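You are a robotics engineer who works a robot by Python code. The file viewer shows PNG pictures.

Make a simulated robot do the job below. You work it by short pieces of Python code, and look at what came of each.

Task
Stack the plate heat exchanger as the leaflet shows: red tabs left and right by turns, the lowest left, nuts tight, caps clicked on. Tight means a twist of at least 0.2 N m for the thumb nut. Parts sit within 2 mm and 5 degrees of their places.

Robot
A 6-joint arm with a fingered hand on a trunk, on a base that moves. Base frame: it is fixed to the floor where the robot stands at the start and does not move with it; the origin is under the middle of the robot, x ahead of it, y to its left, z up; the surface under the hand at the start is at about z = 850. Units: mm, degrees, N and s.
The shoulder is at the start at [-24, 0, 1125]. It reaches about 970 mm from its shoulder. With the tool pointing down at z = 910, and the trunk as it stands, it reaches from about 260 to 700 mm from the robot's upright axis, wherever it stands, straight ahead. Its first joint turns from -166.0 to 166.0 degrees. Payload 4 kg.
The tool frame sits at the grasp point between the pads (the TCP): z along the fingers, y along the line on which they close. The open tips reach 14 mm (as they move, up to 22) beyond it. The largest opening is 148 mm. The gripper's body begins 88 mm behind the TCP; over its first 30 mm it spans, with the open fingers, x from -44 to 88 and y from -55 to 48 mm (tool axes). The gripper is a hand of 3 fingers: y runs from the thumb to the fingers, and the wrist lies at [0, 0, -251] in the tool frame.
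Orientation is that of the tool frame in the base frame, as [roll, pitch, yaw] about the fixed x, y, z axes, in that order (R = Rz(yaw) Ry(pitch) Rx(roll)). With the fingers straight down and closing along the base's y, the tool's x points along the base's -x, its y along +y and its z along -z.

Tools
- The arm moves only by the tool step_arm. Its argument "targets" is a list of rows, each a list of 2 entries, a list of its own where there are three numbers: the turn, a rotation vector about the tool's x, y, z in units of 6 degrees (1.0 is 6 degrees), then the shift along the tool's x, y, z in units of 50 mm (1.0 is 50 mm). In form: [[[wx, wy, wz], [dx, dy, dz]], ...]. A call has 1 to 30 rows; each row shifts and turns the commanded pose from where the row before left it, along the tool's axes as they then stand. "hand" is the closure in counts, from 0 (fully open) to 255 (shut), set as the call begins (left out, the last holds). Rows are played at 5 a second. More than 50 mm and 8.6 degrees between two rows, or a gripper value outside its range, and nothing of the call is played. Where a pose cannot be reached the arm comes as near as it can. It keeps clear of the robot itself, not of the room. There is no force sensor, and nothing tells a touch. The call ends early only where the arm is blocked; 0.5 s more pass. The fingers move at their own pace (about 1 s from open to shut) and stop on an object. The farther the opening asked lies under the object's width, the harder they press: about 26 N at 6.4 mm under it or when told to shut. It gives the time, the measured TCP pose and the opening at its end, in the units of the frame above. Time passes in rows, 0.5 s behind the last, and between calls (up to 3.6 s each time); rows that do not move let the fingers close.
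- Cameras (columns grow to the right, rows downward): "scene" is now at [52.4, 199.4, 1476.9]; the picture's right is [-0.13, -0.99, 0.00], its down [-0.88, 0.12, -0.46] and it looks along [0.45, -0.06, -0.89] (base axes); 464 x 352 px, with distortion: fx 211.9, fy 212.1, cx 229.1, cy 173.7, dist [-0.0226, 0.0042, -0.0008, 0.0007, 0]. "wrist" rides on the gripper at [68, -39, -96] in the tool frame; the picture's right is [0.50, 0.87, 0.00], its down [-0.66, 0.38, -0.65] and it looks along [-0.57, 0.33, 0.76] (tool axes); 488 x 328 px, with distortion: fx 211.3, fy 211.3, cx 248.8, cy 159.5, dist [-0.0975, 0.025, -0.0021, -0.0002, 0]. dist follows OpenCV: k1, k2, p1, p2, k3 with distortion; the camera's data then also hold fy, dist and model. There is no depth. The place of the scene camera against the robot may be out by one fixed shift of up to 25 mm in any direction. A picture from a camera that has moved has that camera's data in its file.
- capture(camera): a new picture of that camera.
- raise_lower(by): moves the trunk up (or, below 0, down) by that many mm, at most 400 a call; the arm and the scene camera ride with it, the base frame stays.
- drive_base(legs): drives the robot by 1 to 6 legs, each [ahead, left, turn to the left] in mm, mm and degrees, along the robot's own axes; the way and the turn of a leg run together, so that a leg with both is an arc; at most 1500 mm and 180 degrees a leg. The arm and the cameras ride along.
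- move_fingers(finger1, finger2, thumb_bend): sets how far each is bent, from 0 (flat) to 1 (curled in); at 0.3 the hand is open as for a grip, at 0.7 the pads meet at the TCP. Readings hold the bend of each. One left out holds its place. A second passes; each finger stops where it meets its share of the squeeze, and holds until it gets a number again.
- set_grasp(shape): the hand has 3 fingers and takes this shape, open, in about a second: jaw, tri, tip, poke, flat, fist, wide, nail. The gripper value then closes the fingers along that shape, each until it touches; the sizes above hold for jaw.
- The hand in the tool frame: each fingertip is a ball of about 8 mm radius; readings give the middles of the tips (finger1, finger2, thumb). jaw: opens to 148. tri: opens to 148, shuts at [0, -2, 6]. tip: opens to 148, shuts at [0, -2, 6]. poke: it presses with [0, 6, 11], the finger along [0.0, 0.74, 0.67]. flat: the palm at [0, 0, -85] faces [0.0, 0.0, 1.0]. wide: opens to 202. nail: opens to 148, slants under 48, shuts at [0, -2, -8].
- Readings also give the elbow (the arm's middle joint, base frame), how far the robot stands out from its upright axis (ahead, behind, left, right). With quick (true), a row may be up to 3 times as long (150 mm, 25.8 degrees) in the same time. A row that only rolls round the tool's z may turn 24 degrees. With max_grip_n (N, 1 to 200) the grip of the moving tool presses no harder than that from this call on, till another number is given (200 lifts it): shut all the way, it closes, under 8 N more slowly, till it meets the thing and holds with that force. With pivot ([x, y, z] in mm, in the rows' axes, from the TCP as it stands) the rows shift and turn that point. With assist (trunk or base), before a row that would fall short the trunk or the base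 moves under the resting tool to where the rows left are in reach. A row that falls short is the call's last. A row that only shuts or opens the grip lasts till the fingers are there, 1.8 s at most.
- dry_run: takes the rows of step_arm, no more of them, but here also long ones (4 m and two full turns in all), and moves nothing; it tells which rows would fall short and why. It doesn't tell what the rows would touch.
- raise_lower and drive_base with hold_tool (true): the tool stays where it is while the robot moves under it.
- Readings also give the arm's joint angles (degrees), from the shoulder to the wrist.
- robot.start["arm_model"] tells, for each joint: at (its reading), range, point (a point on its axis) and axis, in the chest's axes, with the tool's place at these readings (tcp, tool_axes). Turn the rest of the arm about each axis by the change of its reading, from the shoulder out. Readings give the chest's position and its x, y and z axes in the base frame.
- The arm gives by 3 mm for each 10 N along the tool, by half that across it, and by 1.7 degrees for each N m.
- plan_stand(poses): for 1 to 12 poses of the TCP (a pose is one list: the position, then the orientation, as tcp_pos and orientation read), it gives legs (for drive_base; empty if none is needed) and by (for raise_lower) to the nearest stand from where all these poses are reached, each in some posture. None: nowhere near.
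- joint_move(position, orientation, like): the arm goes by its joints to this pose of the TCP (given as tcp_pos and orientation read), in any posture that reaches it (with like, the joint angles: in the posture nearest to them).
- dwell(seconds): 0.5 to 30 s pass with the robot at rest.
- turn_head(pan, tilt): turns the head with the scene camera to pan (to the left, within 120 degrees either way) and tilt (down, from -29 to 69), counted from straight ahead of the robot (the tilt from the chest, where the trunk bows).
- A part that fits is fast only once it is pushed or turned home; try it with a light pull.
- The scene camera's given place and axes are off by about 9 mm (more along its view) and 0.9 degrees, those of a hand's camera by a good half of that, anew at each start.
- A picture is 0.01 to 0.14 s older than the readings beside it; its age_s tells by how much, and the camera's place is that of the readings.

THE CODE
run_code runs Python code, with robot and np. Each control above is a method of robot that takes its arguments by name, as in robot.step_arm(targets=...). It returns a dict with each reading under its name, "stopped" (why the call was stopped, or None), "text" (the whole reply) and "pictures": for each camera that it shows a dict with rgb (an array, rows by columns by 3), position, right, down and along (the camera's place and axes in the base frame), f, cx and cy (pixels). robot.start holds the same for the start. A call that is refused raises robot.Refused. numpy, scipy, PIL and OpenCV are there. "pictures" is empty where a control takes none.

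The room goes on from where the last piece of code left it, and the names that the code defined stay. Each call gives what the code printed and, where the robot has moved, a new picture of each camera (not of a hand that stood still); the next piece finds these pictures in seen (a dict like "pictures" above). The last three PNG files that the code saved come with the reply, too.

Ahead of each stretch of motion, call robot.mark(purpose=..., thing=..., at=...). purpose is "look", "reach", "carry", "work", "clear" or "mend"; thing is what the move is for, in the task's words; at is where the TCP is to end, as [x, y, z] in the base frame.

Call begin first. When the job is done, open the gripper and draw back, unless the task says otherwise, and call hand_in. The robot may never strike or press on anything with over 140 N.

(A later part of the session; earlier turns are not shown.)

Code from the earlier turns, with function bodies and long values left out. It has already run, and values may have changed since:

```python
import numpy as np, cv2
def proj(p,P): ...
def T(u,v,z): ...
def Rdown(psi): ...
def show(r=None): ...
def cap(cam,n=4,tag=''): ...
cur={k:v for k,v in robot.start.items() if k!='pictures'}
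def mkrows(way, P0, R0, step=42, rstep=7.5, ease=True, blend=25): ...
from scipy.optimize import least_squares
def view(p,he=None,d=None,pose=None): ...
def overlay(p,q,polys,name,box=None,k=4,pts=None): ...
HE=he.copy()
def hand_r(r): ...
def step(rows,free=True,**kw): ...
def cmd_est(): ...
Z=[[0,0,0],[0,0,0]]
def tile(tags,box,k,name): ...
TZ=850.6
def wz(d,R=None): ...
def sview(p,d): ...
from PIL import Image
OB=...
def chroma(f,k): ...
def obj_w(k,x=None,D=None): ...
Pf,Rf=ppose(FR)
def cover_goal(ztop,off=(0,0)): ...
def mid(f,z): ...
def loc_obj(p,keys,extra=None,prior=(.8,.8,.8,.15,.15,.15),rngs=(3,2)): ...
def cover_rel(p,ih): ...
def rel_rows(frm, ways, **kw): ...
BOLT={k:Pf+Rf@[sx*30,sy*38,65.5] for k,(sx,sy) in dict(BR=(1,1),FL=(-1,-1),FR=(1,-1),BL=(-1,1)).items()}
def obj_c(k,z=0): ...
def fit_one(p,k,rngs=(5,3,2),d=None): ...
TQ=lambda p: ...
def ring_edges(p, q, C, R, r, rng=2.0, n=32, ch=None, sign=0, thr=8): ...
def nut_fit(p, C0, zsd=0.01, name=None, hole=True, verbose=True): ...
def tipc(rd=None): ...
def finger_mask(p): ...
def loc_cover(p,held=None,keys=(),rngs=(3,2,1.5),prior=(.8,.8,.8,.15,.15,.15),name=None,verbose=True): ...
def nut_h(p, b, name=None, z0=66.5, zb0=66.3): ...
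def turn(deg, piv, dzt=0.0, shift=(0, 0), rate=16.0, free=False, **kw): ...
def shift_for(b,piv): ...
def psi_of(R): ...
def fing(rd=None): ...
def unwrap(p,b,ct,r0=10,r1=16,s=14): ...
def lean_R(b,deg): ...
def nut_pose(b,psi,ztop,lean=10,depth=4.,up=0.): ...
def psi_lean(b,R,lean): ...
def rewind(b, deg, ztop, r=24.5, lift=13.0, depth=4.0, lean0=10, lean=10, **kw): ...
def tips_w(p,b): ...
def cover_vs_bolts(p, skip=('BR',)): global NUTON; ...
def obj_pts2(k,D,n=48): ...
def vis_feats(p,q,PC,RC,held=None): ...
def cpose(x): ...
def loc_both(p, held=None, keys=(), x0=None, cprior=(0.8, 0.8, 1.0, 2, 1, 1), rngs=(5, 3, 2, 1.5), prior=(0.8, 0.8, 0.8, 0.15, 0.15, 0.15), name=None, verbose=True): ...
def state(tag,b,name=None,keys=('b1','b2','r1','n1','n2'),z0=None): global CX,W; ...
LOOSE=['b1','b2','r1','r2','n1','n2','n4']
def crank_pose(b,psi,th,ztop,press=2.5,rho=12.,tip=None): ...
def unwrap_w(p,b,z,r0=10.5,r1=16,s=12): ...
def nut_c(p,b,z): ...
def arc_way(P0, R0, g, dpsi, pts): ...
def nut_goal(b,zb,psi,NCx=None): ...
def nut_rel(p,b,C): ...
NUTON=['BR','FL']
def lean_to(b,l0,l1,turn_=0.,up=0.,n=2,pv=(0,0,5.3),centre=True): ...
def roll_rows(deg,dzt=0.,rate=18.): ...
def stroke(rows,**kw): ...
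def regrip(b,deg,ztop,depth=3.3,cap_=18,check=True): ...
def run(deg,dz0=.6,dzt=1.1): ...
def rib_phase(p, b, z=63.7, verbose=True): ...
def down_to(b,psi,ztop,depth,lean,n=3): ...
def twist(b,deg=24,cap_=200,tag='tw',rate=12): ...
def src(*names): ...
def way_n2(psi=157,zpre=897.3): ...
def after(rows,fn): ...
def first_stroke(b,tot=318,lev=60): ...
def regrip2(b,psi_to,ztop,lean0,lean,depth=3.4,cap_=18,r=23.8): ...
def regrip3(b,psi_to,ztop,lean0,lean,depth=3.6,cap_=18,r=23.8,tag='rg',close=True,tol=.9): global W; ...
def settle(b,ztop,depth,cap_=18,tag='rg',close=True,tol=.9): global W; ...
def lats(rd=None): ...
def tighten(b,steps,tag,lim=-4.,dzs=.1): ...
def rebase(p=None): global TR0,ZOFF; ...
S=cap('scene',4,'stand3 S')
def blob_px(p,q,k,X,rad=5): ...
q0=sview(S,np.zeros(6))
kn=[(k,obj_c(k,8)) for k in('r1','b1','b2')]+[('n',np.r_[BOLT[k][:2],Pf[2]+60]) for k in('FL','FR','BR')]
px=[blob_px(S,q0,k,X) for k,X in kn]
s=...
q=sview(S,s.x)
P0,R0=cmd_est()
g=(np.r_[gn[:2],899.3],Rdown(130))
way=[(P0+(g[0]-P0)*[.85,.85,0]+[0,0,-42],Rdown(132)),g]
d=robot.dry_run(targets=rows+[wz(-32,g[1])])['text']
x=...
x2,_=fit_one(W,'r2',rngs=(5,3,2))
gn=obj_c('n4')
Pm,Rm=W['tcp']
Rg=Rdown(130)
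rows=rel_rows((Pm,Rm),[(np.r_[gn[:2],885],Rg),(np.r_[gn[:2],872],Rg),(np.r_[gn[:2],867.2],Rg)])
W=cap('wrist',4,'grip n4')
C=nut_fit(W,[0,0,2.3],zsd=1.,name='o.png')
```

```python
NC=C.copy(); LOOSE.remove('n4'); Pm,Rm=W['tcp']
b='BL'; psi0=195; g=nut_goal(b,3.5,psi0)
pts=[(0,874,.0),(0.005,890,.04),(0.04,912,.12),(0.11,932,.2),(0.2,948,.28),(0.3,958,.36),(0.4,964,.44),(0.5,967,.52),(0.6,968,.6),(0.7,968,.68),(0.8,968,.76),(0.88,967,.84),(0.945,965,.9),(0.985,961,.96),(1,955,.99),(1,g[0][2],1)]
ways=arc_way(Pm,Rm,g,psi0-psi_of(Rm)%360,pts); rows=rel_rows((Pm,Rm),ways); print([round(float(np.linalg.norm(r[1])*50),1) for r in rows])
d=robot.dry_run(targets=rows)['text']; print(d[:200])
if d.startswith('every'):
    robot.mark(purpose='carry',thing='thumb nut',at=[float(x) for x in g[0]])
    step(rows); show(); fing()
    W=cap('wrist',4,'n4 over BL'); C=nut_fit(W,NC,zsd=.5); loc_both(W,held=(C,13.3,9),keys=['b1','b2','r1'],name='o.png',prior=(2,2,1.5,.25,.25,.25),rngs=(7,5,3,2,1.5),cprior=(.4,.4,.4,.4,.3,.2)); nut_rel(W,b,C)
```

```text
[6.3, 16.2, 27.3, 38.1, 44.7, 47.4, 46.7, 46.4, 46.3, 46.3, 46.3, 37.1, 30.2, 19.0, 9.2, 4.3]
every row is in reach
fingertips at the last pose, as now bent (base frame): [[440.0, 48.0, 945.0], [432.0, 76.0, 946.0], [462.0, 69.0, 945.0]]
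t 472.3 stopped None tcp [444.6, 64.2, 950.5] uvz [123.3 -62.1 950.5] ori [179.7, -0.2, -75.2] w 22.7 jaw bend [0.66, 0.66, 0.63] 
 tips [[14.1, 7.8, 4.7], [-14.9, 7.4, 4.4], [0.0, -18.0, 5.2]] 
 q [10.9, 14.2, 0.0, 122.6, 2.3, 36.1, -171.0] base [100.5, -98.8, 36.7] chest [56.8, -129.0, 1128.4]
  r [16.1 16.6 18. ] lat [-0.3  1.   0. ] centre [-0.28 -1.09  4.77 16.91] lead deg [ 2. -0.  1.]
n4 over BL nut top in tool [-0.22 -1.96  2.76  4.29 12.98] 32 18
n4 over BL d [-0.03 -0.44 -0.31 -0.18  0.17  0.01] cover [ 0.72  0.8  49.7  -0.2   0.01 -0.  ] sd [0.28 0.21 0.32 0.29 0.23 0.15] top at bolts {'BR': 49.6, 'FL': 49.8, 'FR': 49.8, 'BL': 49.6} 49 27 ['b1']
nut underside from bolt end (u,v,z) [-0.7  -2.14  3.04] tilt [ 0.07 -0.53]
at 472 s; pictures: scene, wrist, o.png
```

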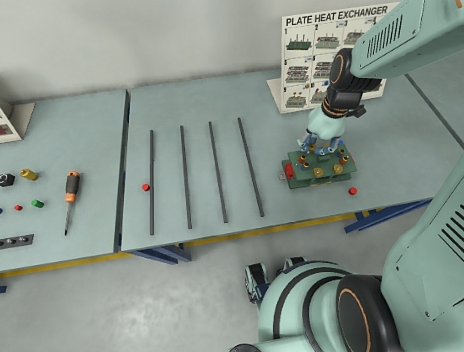

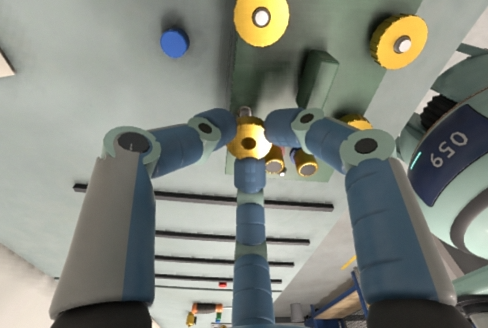

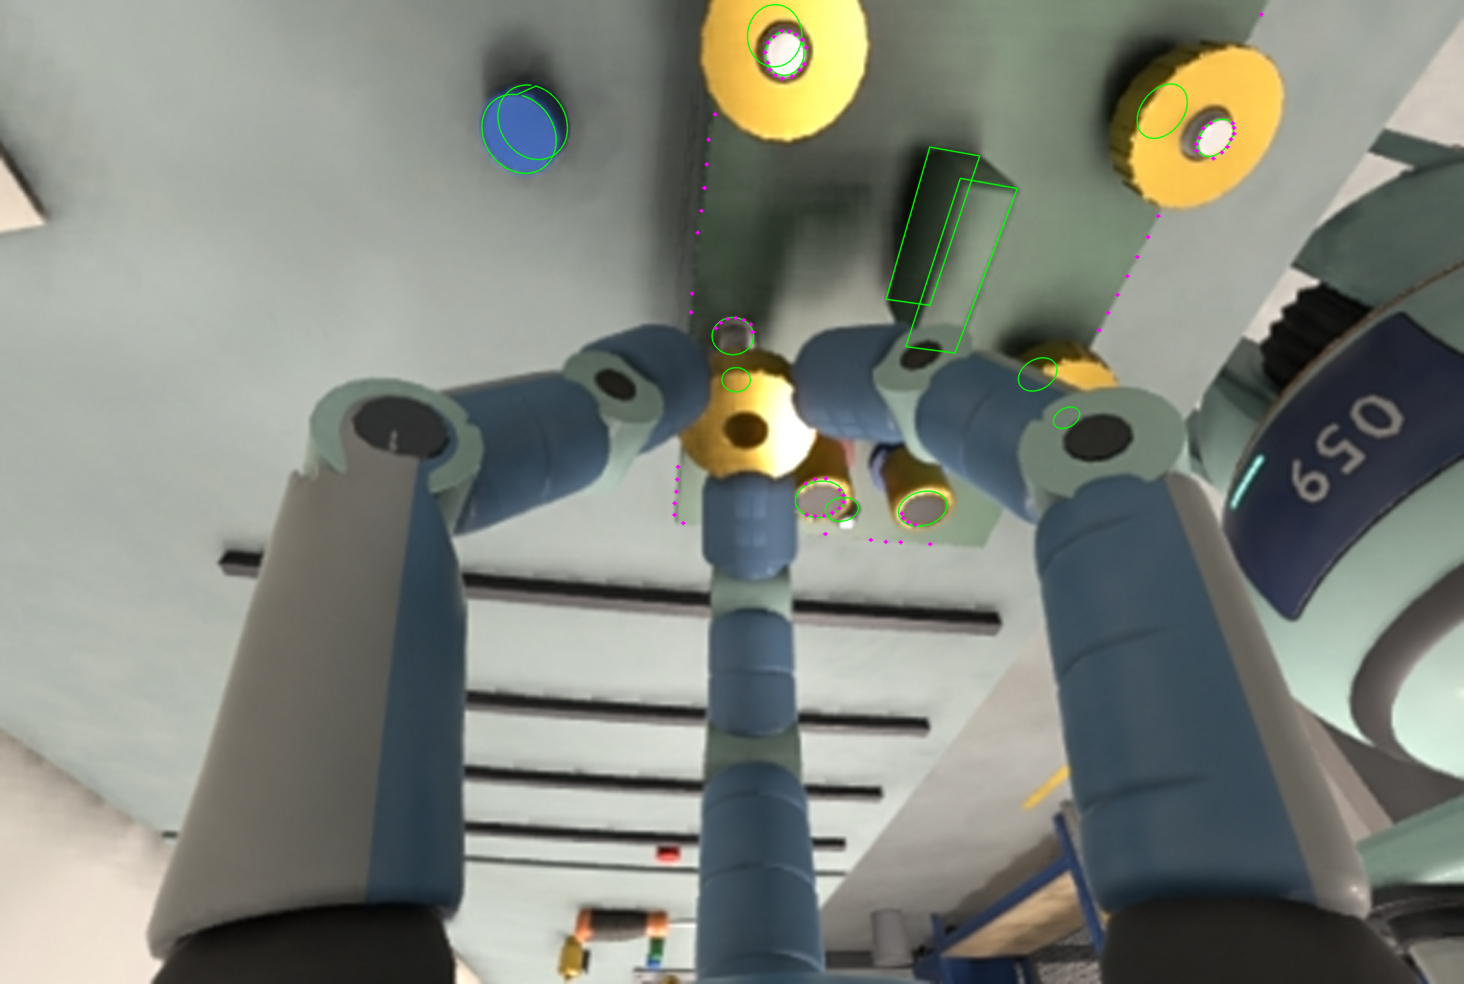

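```python
NC=C.copy(); NC[2]=2.5; psi0=193
ways=[nut_goal(b,zb,psi0) for zb in (3.0,1.8,-2,-7,-11.5,-14.5)]
rows=rel_rows(W['loc'],ways); rebase(); TR0=W['loc']
robot.mark(purpose='carry',thing='thumb nut',at=[float(x) for x in ways[-1][0]])
step(rows,free=False); show(); NUTON.append('BL')
ct=state('n4 on BL',b,name='o.png',keys=('b1','b2','r1'),z0=68); C=nut_fit(W,NC,zsd=1.)
```

```text
t 474.0 stopped None tcp [446.1, 64.6, 933.9] uvz [123.8 -60.6 933.9] ori [-179.6, 0.3, -76.8] w 22.0 jaw bend [0.69, 0.68, 0.64] 
 tips [[9.1, 8.2, 3.1], [-10.7, 6.8, 4.1], [0.2, -16.3, 3.6]] 
 q [11.1, 16.0, 0.0, 123.5, 3.1, 32.7, -170.3] base [100.5, -98.8, 36.7] chest [56.5, -129.1, 1128.5]
n4 on BL d [-0.92 -0.54  0.14 -0.08  0.1  -0.07] cover [ 0.87  0.31 49.54 -0.35  0.32 -0.07] sd [0.51 0.25 0.46 0.47 0.51 0.24] top at bolts {'BR': 49.1, 'FL': 49.9, 'FR': 49.6, 'BL': 49.5} 39 22 ['b1']
n4 on BL nut top 68.20 lat 0.44 r 3.97 13.06 | bolt end 67.14 lat 0.25 r 2.93 | nut-bolt 1.06 29 7 32
   nut top in tool [-0.34 -2.46  1.96]
  r [12.  12.7 16.3] lat [ 2.6 -0.5  0.2] centre [-0.11 -2.32  3.6  13.98] lead deg [ 19. -11.   1.]
  J7 -170.3 psi -167.0 actual-cmd in tool [ 0.35  0.9  -1.65] yaw lag 0.08
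n4 on BL [('F1', 287, 14.7, 17.1), ('F2', 199, 14.0, 16.2), ('T', 62, 13.5, 16.7)] read z 933.9 loc z 934.3
n4 on BL nut top in tool [-0.8  -2.27  2.83  4.35 13.12] 32 16
at 474 s; pictures: scene, wrist, o.png
```

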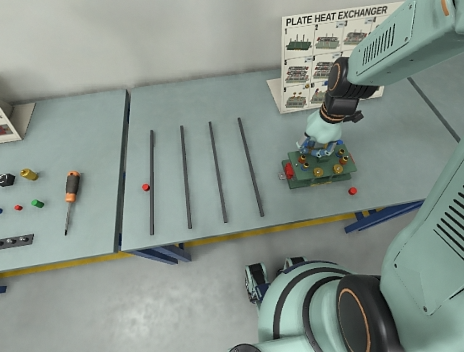

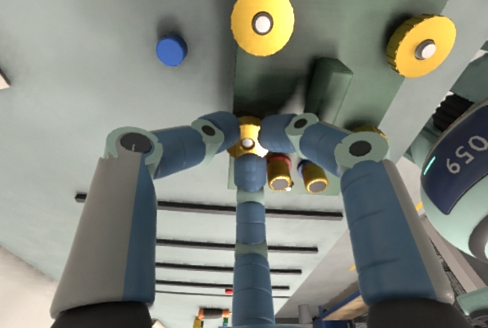

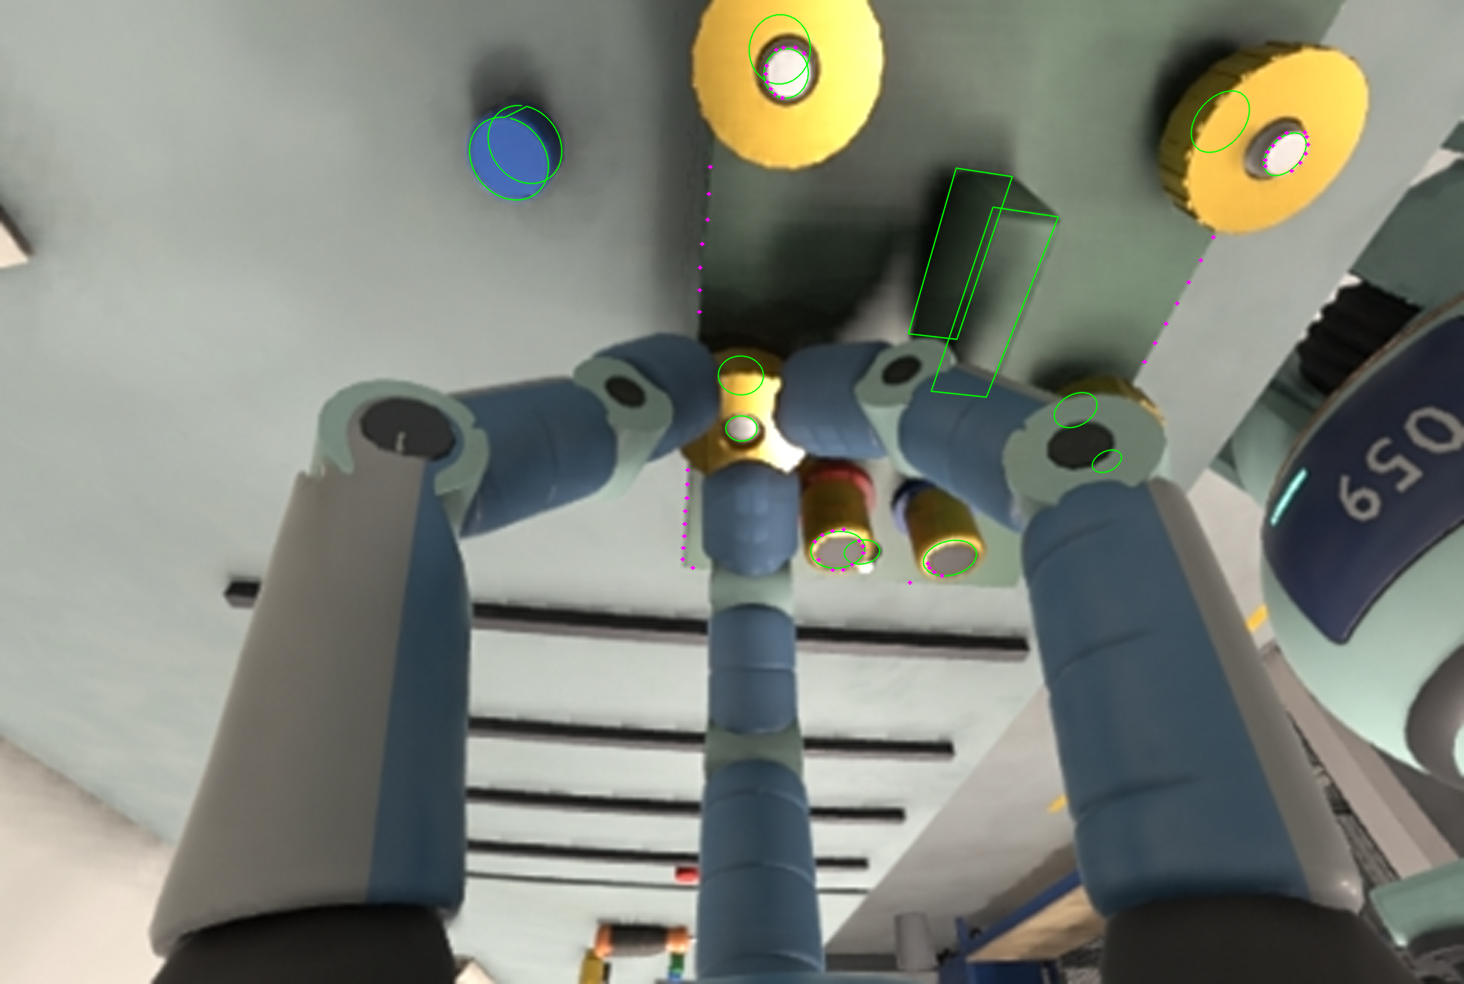

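```python
robot.mark(purpose='mend',thing='thumb nut',at=[float(x) for x in np.r_[BOLT[b][:2],933.3]])
step([Z,[[0,0,0],[-.2/50,-2.0/50,0]]],free=False,hand=hand_r(23.3)); fing()
settle(b,68.2,4.2,tag='BL rg0',close=False,tol=1.1); nut_h(W,b,z0=68); rebase()
Image.fromarray(W['rgb']).resize((1464,984),Image.BICUBIC).save('o.png')
```

```text
r [20.9 21.9 21.6] lat [ 0.5 -0.4  0.6] centre [-0.62 -0.15  5.43 21.48] lead deg [ 1. -2.  3.]
BL rg0 [('F1', 303, 20.3, 14.1), ('F2', 186, 22.7, 15.5), ('T', 66, 21.4, 14.8)] read z 935.1 loc z 934.4
  to go (u,v,z) [ 0.76 -0.12 -0.57] cmd z 932.7 J7 -169.8
BL rg0 nut top 69.04 lat -1.22 r 3.79 12.75 | bolt end 68.04 lat -0.76 r 2.94 | nut-bolt 1.00 30 14 32
   nut top in tool [ 0.1  -1.24  1.13]
at 475 s; pictures: scene, wrist, o.png
```

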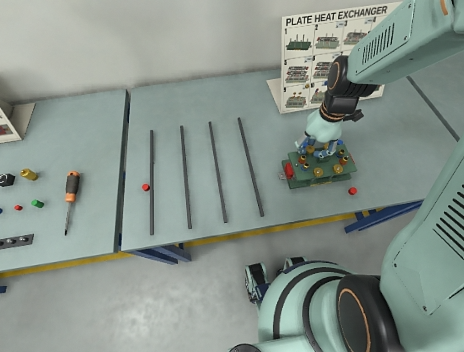

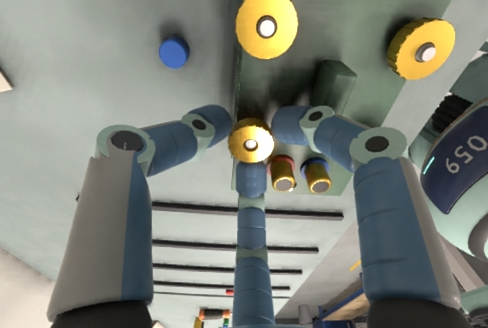

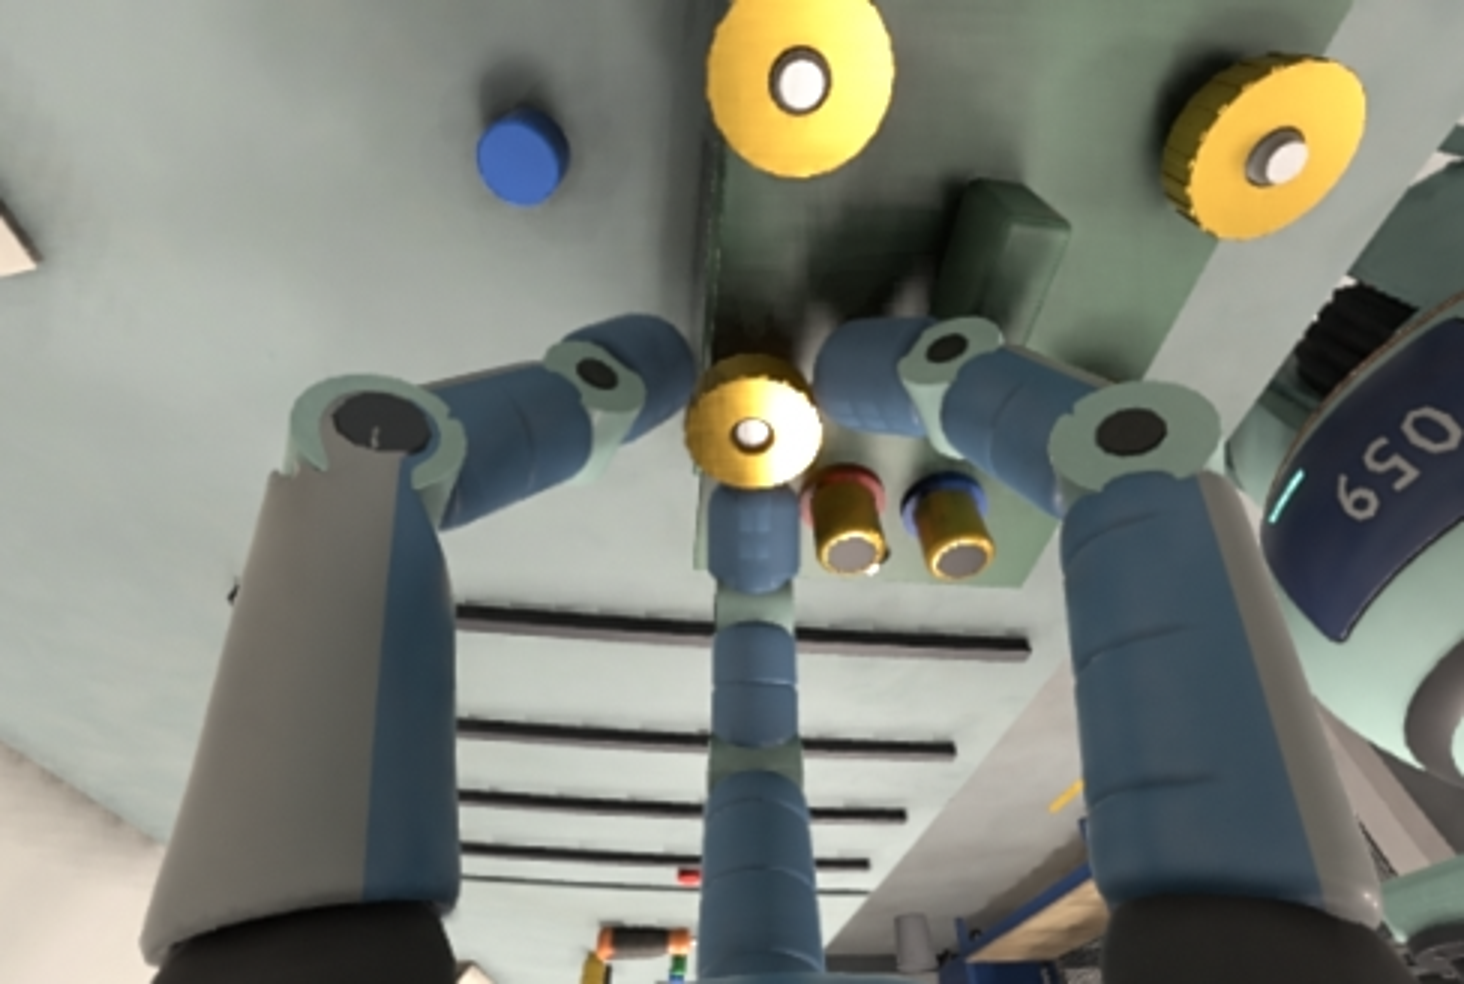

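```python
rows=first_stroke(b,328,lev=44); rows[0][1][2]=.5/50
d=robot.dry_run(targets=rows)['text']; print(len(rows),d[:150])
if d.startswith('every'):
    robot.mark(purpose='work',thing='thumb nut',at=[float(x) for x in W['loc'][0]])
    step([Z,Z],free=False,hand=255,max_grip_n=18); fing()
    stroke(rows); show(); LEANA=9
    ct=state('BL stroke1',b,name='o.png',keys=('b1','b2','r1'),z0=67)
```

```text
21 every row is in reach
fingertips at the last pose, as now bent (base frame): [[454.0, 45.0, 925.0], [428.0, 71.0, 929.0], [464.0, 81.0, 922.0]]
  r [13.6 14.2 13.7] lat [ 2.3 -2.1 -1.1] centre [-0.39  0.22  4.87 13.94] lead deg [ 8. -9. -3.]
t 480.9 stopped None tcp [450.1, 66.8, 930.8] uvz [124.5 -56.1 930.8] ori [173.2, 5.3, -45.5] w 13.8 jaw bend [0.68, 0.67, 0.66] 
 tips [[9.0, 10.3, 5.5], [-10.5, 10.1, 5.8], [0.1, -13.4, 5.3]] 
 q [12.5, 20.9, 0.0, 115.6, 5.8, 44.4, 154.7] base [100.5, -98.8, 36.7] chest [56.3, -129.3, 1128.4]
BL stroke1 d [ 0.   -0.63  1.14 -0.07 -0.06 -0.06] cover [ 0.08 -0.15 50.36  0.42  0.15 -0.13] sd [0.21 0.33 0.42 0.3  0.24 0.3 ] top at bolts {'BR': 50.6, 'FL': 50.2, 'FR': 50.0, 'BL': 50.7} 66 16 ['b1']
BL stroke1 nut top 67.25 lat -0.49 r 4.23 13.20 | bolt end 66.95 lat -0.47 r 3.00 | nut-bolt 0.30 32 8 32
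   nut top in tool [-0.76  0.55  1.22]
  r [12.9 14.1 13.4] lat [ 4.4 -3.5  0.1] centre [-0.65  0.4   5.53 13.82] lead deg [ 16. -15.   3.]
  J7 154.7 psi -134.7 actual-cmd in tool [ 0.21 -0.51  0.11] yaw lag -0.27
BL stroke1 [('F1', 320, 13.4, 13.4), ('F2', 230, 14.1, 14.8), ('T', 97, 13.8, 11.6)] read z 930.8 loc z 932.5
at 481 s; pictures: scene, wrist, o.png
```

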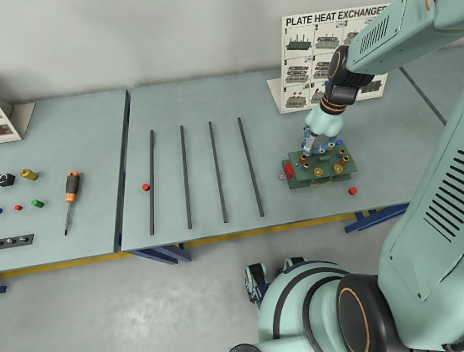

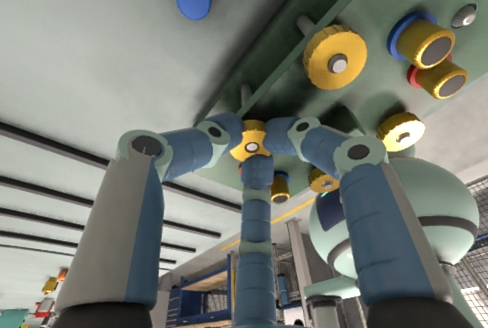

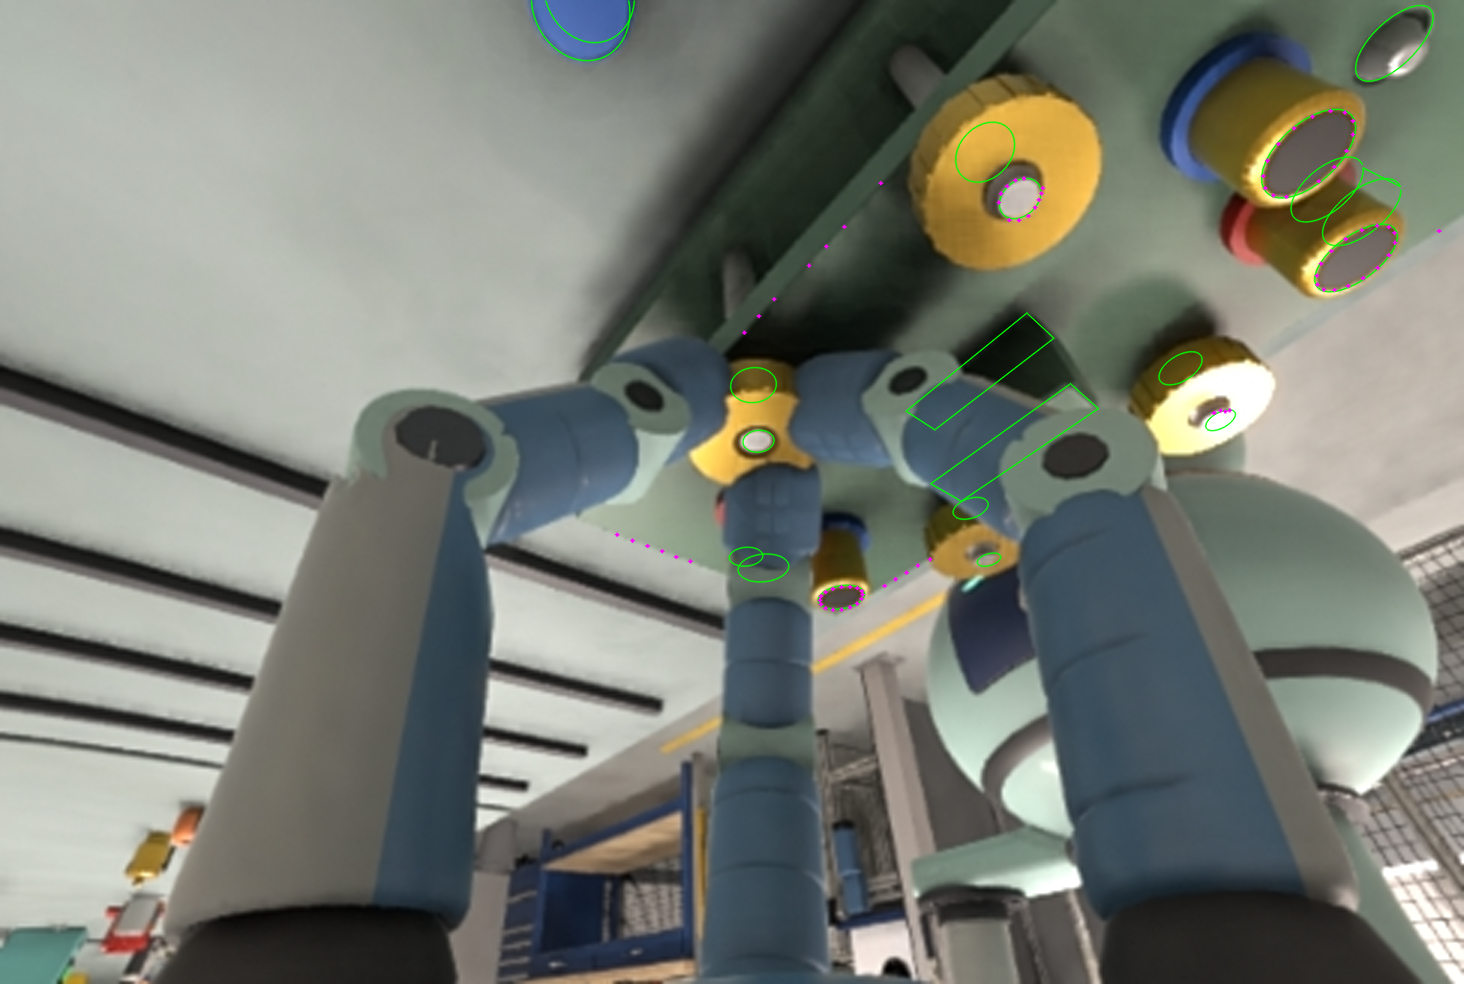

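```python
ZOFF=0.
if regrip3(b,187,67.2,9,9,depth=4.2,tag='BL rg2') and tipc()[3]>12.5:
    j=cur['joint angles'][6]; deg=min(322,166-j); print('stroke',deg)
    run(deg,dz0=.3,dzt=1.0); ct=state('BL stroke2',b,name='o.png',keys=('b1','b2','r1'),z0=66.3)
```

```text
rewind 322.0
BL rg2 [('F1', 302, 22.6, 13.7), ('F2', 177, 23.6, 12.3), ('T', 59, 23.1, 7.7)] read z 931.6 loc z 930.8
  to go (u,v,z) [-0.45 -0.63  1.92] cmd z 932.9 J7 -167.0
  corrected; read z 934.4
  r [16.5 16.7 15.3] lat [-0.4 -0.6  0. ] centre [-0.11  0.9   5.7  16.2 ] lead deg [-4.  0.  0.]
  read z 932.6
stroke 322
BL stroke2 d [-0.1  -0.94 -0.21 -0.06  0.06 -0.06] cover [ 0.5  -0.01 50.61  0.39  0.09 -0.15] sd [0.2  0.32 0.4  0.29 0.25 0.31] top at bolts {'BR': 50.8, 'FL': 50.4, 'FR': 50.3, 'BL': 50.9} 66 19 ['b1']
BL stroke2 nut top 66.25 lat -0.36 r 4.21 13.17 | bolt end 66.81 lat -0.30 r 2.99 | nut-bolt -0.56 32 11 32
   nut top in tool [-0.63 -0.37  1.5 ]
  r [14.9 14.9 15.2] lat [ 0.6 -0.9 -0.2] centre [-0.02 -0.17  4.97 15.03] lead deg [ 3. -4. -1.]
  J7 155.0 psi -134.7 actual-cmd in tool [ 0.84 -0.28  1.55] yaw lag -0.22
BL stroke2 [('F1', 334, 15.3, 14.0), ('F2', 222, 15.2, 13.3), ('T', 98, 14.7, 11.5)] read z 932.2 loc z 931.9
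at 491 s; pictures: scene, wrist, o.png
```

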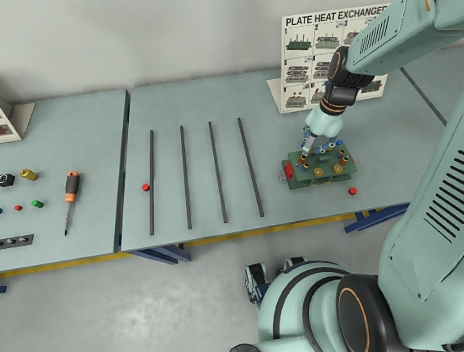

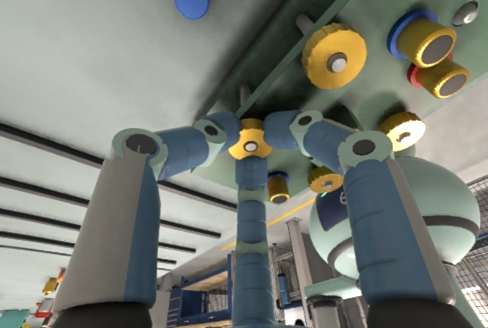

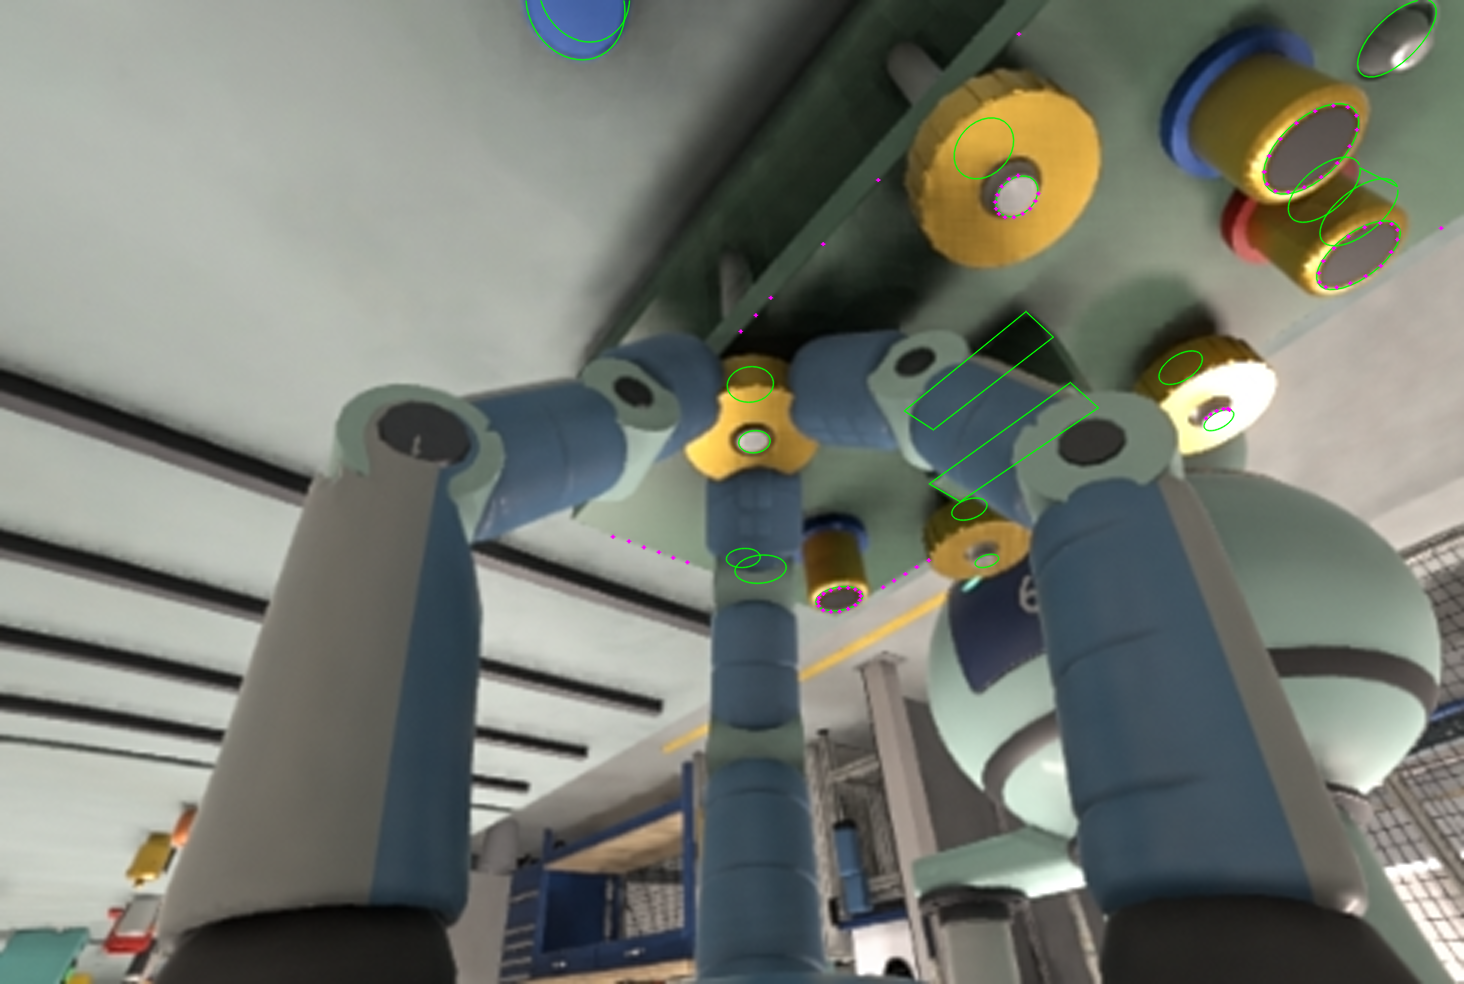

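```python
ZOFF=1.7
if regrip3(b,187,66.2,9,9,depth=4.2,tag='BL rg3',tol=1.1) and tipc()[3]>12.5:
    run(322,dz0=.3,dzt=1.0); ct=state('BL stroke3',b,name='o.png',keys=('b1','b2','r1'),z0=65.3)
```

```text
rewind 322.0
BL rg3 [('F1', 303, 19.9, 13.2), ('F2', 179, 23.5, 12.3), ('T', 61, 23.6, 7.4)] read z 930.7 loc z 930.7
  to go (u,v,z) [ 0.33 -0.37  1.03] cmd z 933.6 J7 -167.2
  r [13.4 15.7 15. ] lat [ 1.2 -1.8 -0.2] centre [-1.48 -0.25  5.27 14.8 ] lead deg [  2. -11.   5.]
  read z 930.4
BL stroke3 d [-0.09  0.26  0.54  0.01  0.1   0.08] cover [ 0.53 -0.09 50.57  0.41  0.04 -0.17] sd [0.2  0.34 0.38 0.32 0.25 0.32] top at bolts {'BR': 50.8, 'FL': 50.3, 'FR': 50.3, 'BL': 50.9} 64 20 ['b1']
BL stroke3 nut top 65.15 lat -0.23 r 4.32 13.13 | bolt end 66.68 lat -0.24 r 2.97 | nut-bolt -1.53 32 7 32
   nut top in tool [-0.38  0.39  0.71]
  r [13.1 12.1 13.1] lat [ 3.4 -3.8 -0.3] centre [ 0.55 -0.    4.7  13.12] lead deg [ 16. -16.  -4.]
  J7 154.6 psi -134.7 actual-cmd in tool [ 0.13 -0.38  2.34] yaw lag 0.18
BL stroke3 [('F1', 323, 13.4, 11.8), ('F2', 235, 12.7, 12.4), ('T', 100, 13.2, 10.1)] read z 929.2 loc z 930.0
at 500 s; pictures: scene, wrist, o.png
```

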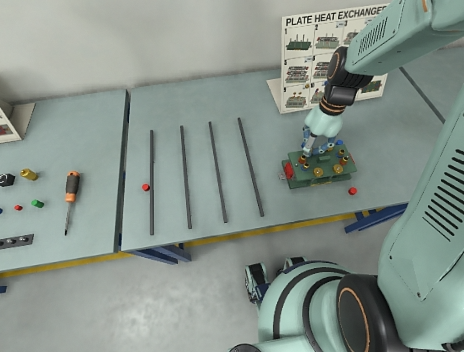

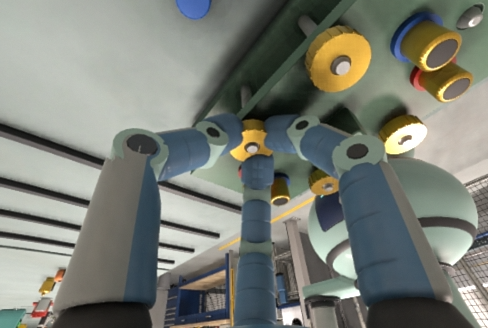

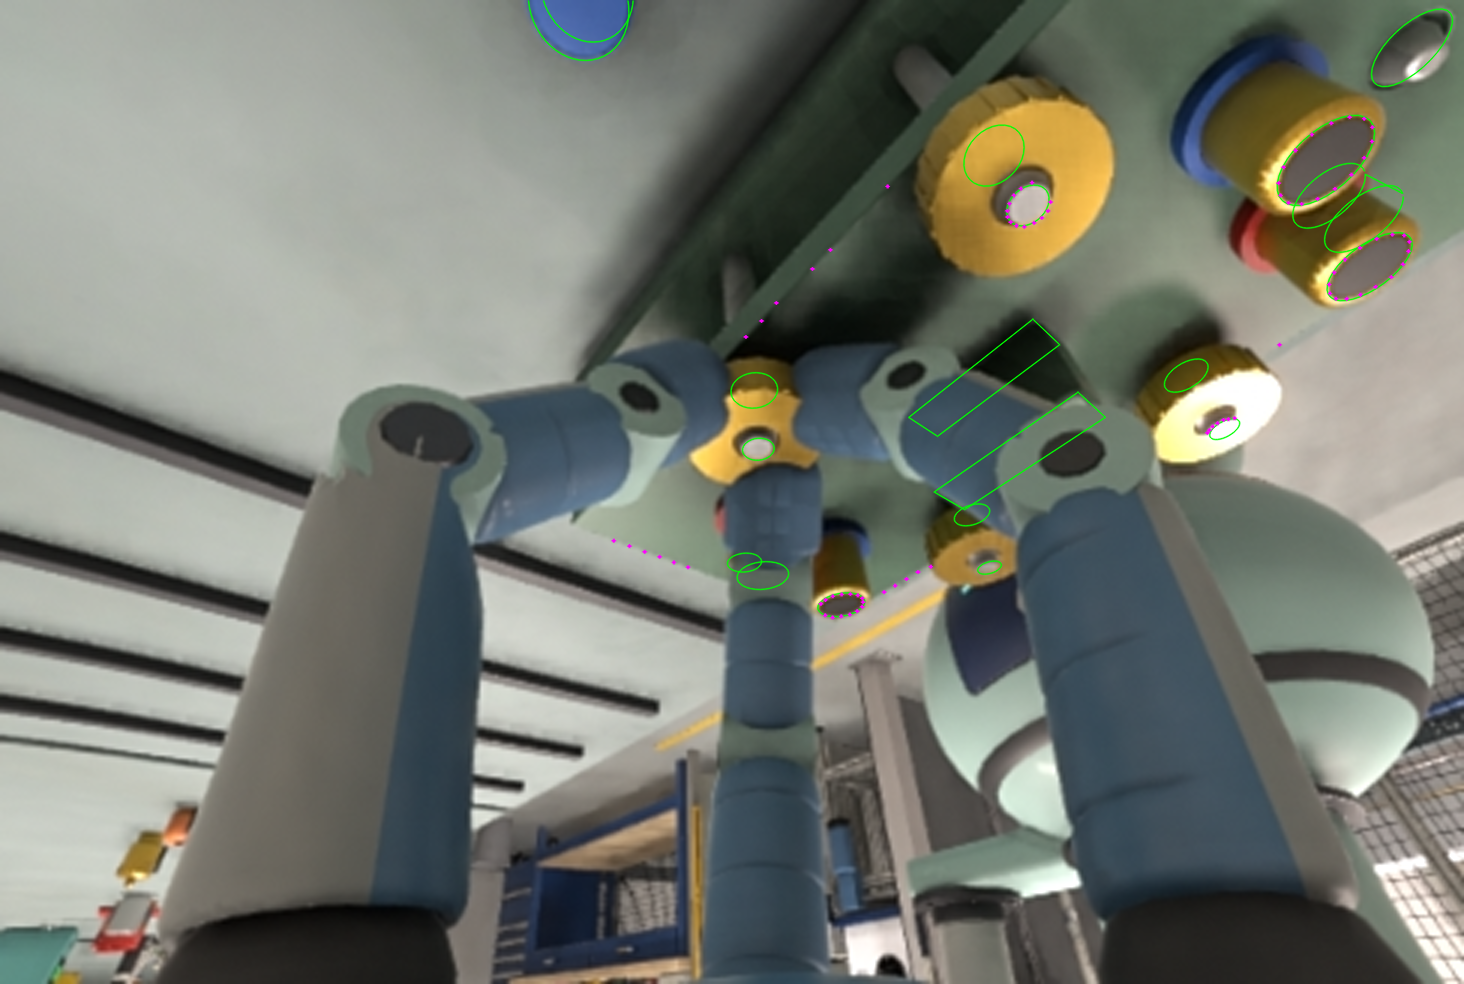

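```python
ZOFF=2.7
if regrip3(b,188,65.2,9,9,depth=3.6,tag='BL rg4',tol=1.1,r=23.3) and tipc()[3]>12.5:
    run(326,dz0=.1,dzt=.9); fing(); pb=cap('wrist',2,'BL stroke4 held')
    regrip3(b,82,64.1,9,4,depth=3.5,tag='BL rg5',close=False,tol=1.0); LEANA=4
    ct=state('BL open5',b,name='o.png',keys=('b1','b2','r1'),z0=66.5); rib_phase(W,b)
```

```text
rewind 323.0
BL rg4 [('F1', 303, 19.8, 12.2), ('F2', 177, 23.6, 11.7), ('T', 66, 22.5, 7.0)] read z 932.1 loc z 930.5
  to go (u,v,z) [ 0.91 -1.06  0.84] cmd z 934.2 J7 -168.1
  r [14.4 14.4 14.2] lat [ 0.8 -1.1 -0.6] centre [ 0.03  0.13  4.43 14.35] lead deg [ 3. -4. -3.]
  read z 930.2
  r [13.  13.6 14.2] lat [ 2.7 -3.8 -0.6] centre [-0.64 -0.29  4.27 13.91] lead deg [ 11. -18.   0.]
rewind 220.0
BL rg5 [('F1', 193, 22.9, 10.6), ('F2', 78, 22.6, 8.1), ('T', 312, 23.0, 10.3)] read z 929.2 loc z 929.8
  to go (u,v,z) [ 0.55 -0.22  0.61] cmd z 933.3 J7 -60.6
BL open5 d [ 0.27  0.24  0.12  0.01 -0.   -0.01] cover [ 0.65 -0.22 49.87  0.23 -0.32  0.02] sd [0.39 0.22 0.5  0.32 0.19 0.15] top at bolts {'BR': 50.2, 'FL': 49.5, 'FR': 49.9, 'BL': 49.8} 74 10 []
BL open5 nut top 64.40 lat 0.17 r 4.42 13.03 | bolt end 67.36 lat 0.20 r 2.94 | nut-bolt -2.97 32 26 32
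   nut top in tool [ 0.28 -0.52  1.26]
  r [22.5 22.6 23.5] lat [ 0.1 -0.7  0.6] centre [-0.09 -0.65  6.07 22.86] lead deg [ 2. -3.  2.]
  J7 -60.6 psi 82.0 actual-cmd in tool [-0.1   0.63  3.44] yaw lag 0.03
BL open5 [('F1', 193, 22.8, 10.6), ('F2', 78, 22.7, 8.1), ('T', 313, 22.9, 10.3)] read z 929.2 loc z 929.8
BL open5 rib phase 3.3 quality 0.93 span 90
at 513 s; pictures: scene, wrist, o.png
```

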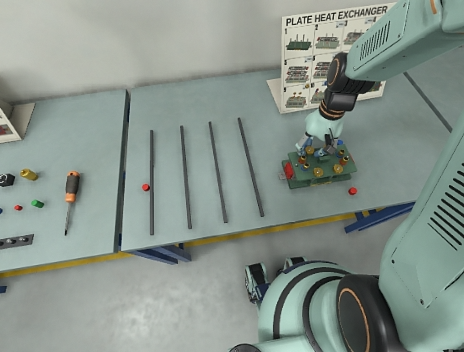

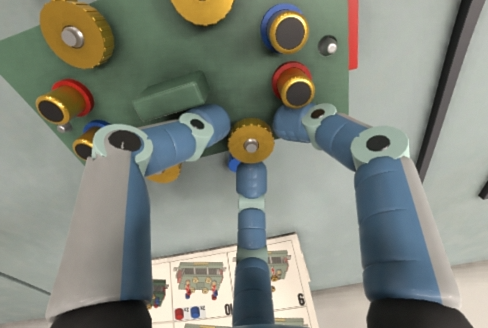

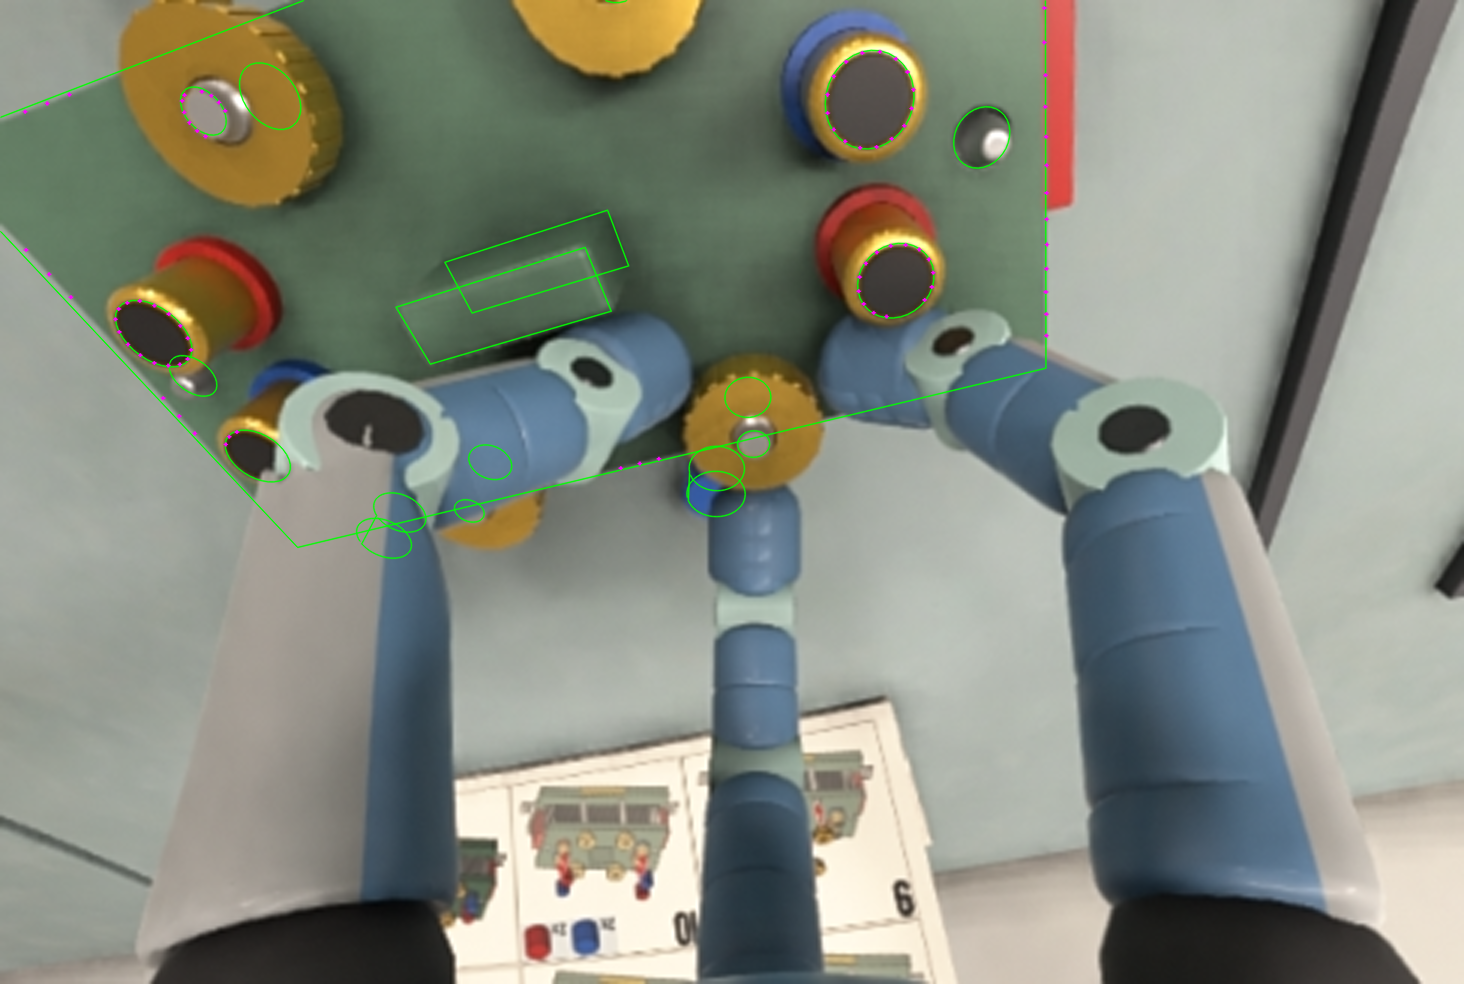

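```python
def tighten(b,steps,tag,lim=-2.8,dzs=.05):
    step([Z,Z],free=False,hand=255,max_grip_n=200); fing(); tot=0; l0=lats(); pics=[]
    for a in steps:
        step(roll_rows(a,dzt=dzs*a/27,rate=14),free=False); tot+=a; print(' turned',tot,end=''); fing(); l=lats()
        pics.append(cap('wrist',1,tag+' held%d'%tot))
        if cur['stopped'] or l.mean()-l0.mean()<lim or np.abs(l).max()>5.5: break
    step([Z,Z],free=False,hand=hand_r(23.3))
    ct=state(tag,b,z0=66.5,keys=('b1','b2','r1')); rib_phase(W,b)
    for p in pics:
        loc_both(p,held=(np.array([0,0,2.2]),13.3,9),keys=[k for k in LOOSE if k in('b1','b2','r1')],verbose=False); rib_phase(p,b)
    return [p['tag'] for p in pics]
CX=np.array([.6,.1,49.9,0,0,0.])
robot.mark(purpose='work',thing='thumb nut',at=[float(x) for x in W['loc'][0]])
tg=tighten(b,[26,26,26],'BL t1')
tile(['BL open5']+tg[-2:]+['BL t1'],(170,70,330,200),4.5,'t.png')
```

```text
r [17.6 16.8 16.8] lat [-0.1 -0.5  0.2] centre [ 0.47  0.26  4.93 17.06] lead deg [-0. -0. -1.]
 turned 26  r [17.2 16.9 16.8] lat [-1.5 -2.4  0.2] centre [ 0.2   0.24  4.67 17.04] lead deg [-6. -7.  0.]
 turned 52  r [16.4 16.3 16.8] lat [-3.9 -3.   0.2] centre [ 0.2  -0.07  5.3  16.73] lead deg [-13. -10.   0.]
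BL t1 d [-0.8   0.02 -0.14  0.03  0.06  0.06] cover [ 0.41 -0.74 50.11  0.   -0.09  0.  ] sd [0.3  0.2  0.33 0.22 0.17 0.15] top at bolts {'BR': 50.2, 'FL': 50.1, 'FR': 50.2, 'BL': 50.1} 78 22 ['b1']
BL t1 nut top 63.27 lat 0.05 r 4.43 13.25 | bolt end 66.62 lat 0.11 r 2.96 | nut-bolt -3.35 29 25 32
   nut top in tool [ 0.32 -0.83  2.11]
  r [23.1 21.9 22.6] lat [-0.2  0.3 -0.1] centre [ 0.7  -0.07  6.13 22.54] lead deg [ 1.  1. -2.]
  J7 -8.5 psi 30.0 actual-cmd in tool [-0.3   0.85  3.61] yaw lag -0.17
BL t1 [('F1', 141, 23.3, 9.2), ('F2', 23, 22.3, 8.0), ('T', 263, 21.9, 10.7)] read z 929.6 loc z 929.5
BL t1 rib phase 7.7 quality 0.90 span 90
BL t1 held26 rib phase 4.4 quality 0.92 span 53
BL t1 held52 rib phase 6.2 quality 0.92 span 49
at 517 s; pictures: scene, wrist, t.png
```

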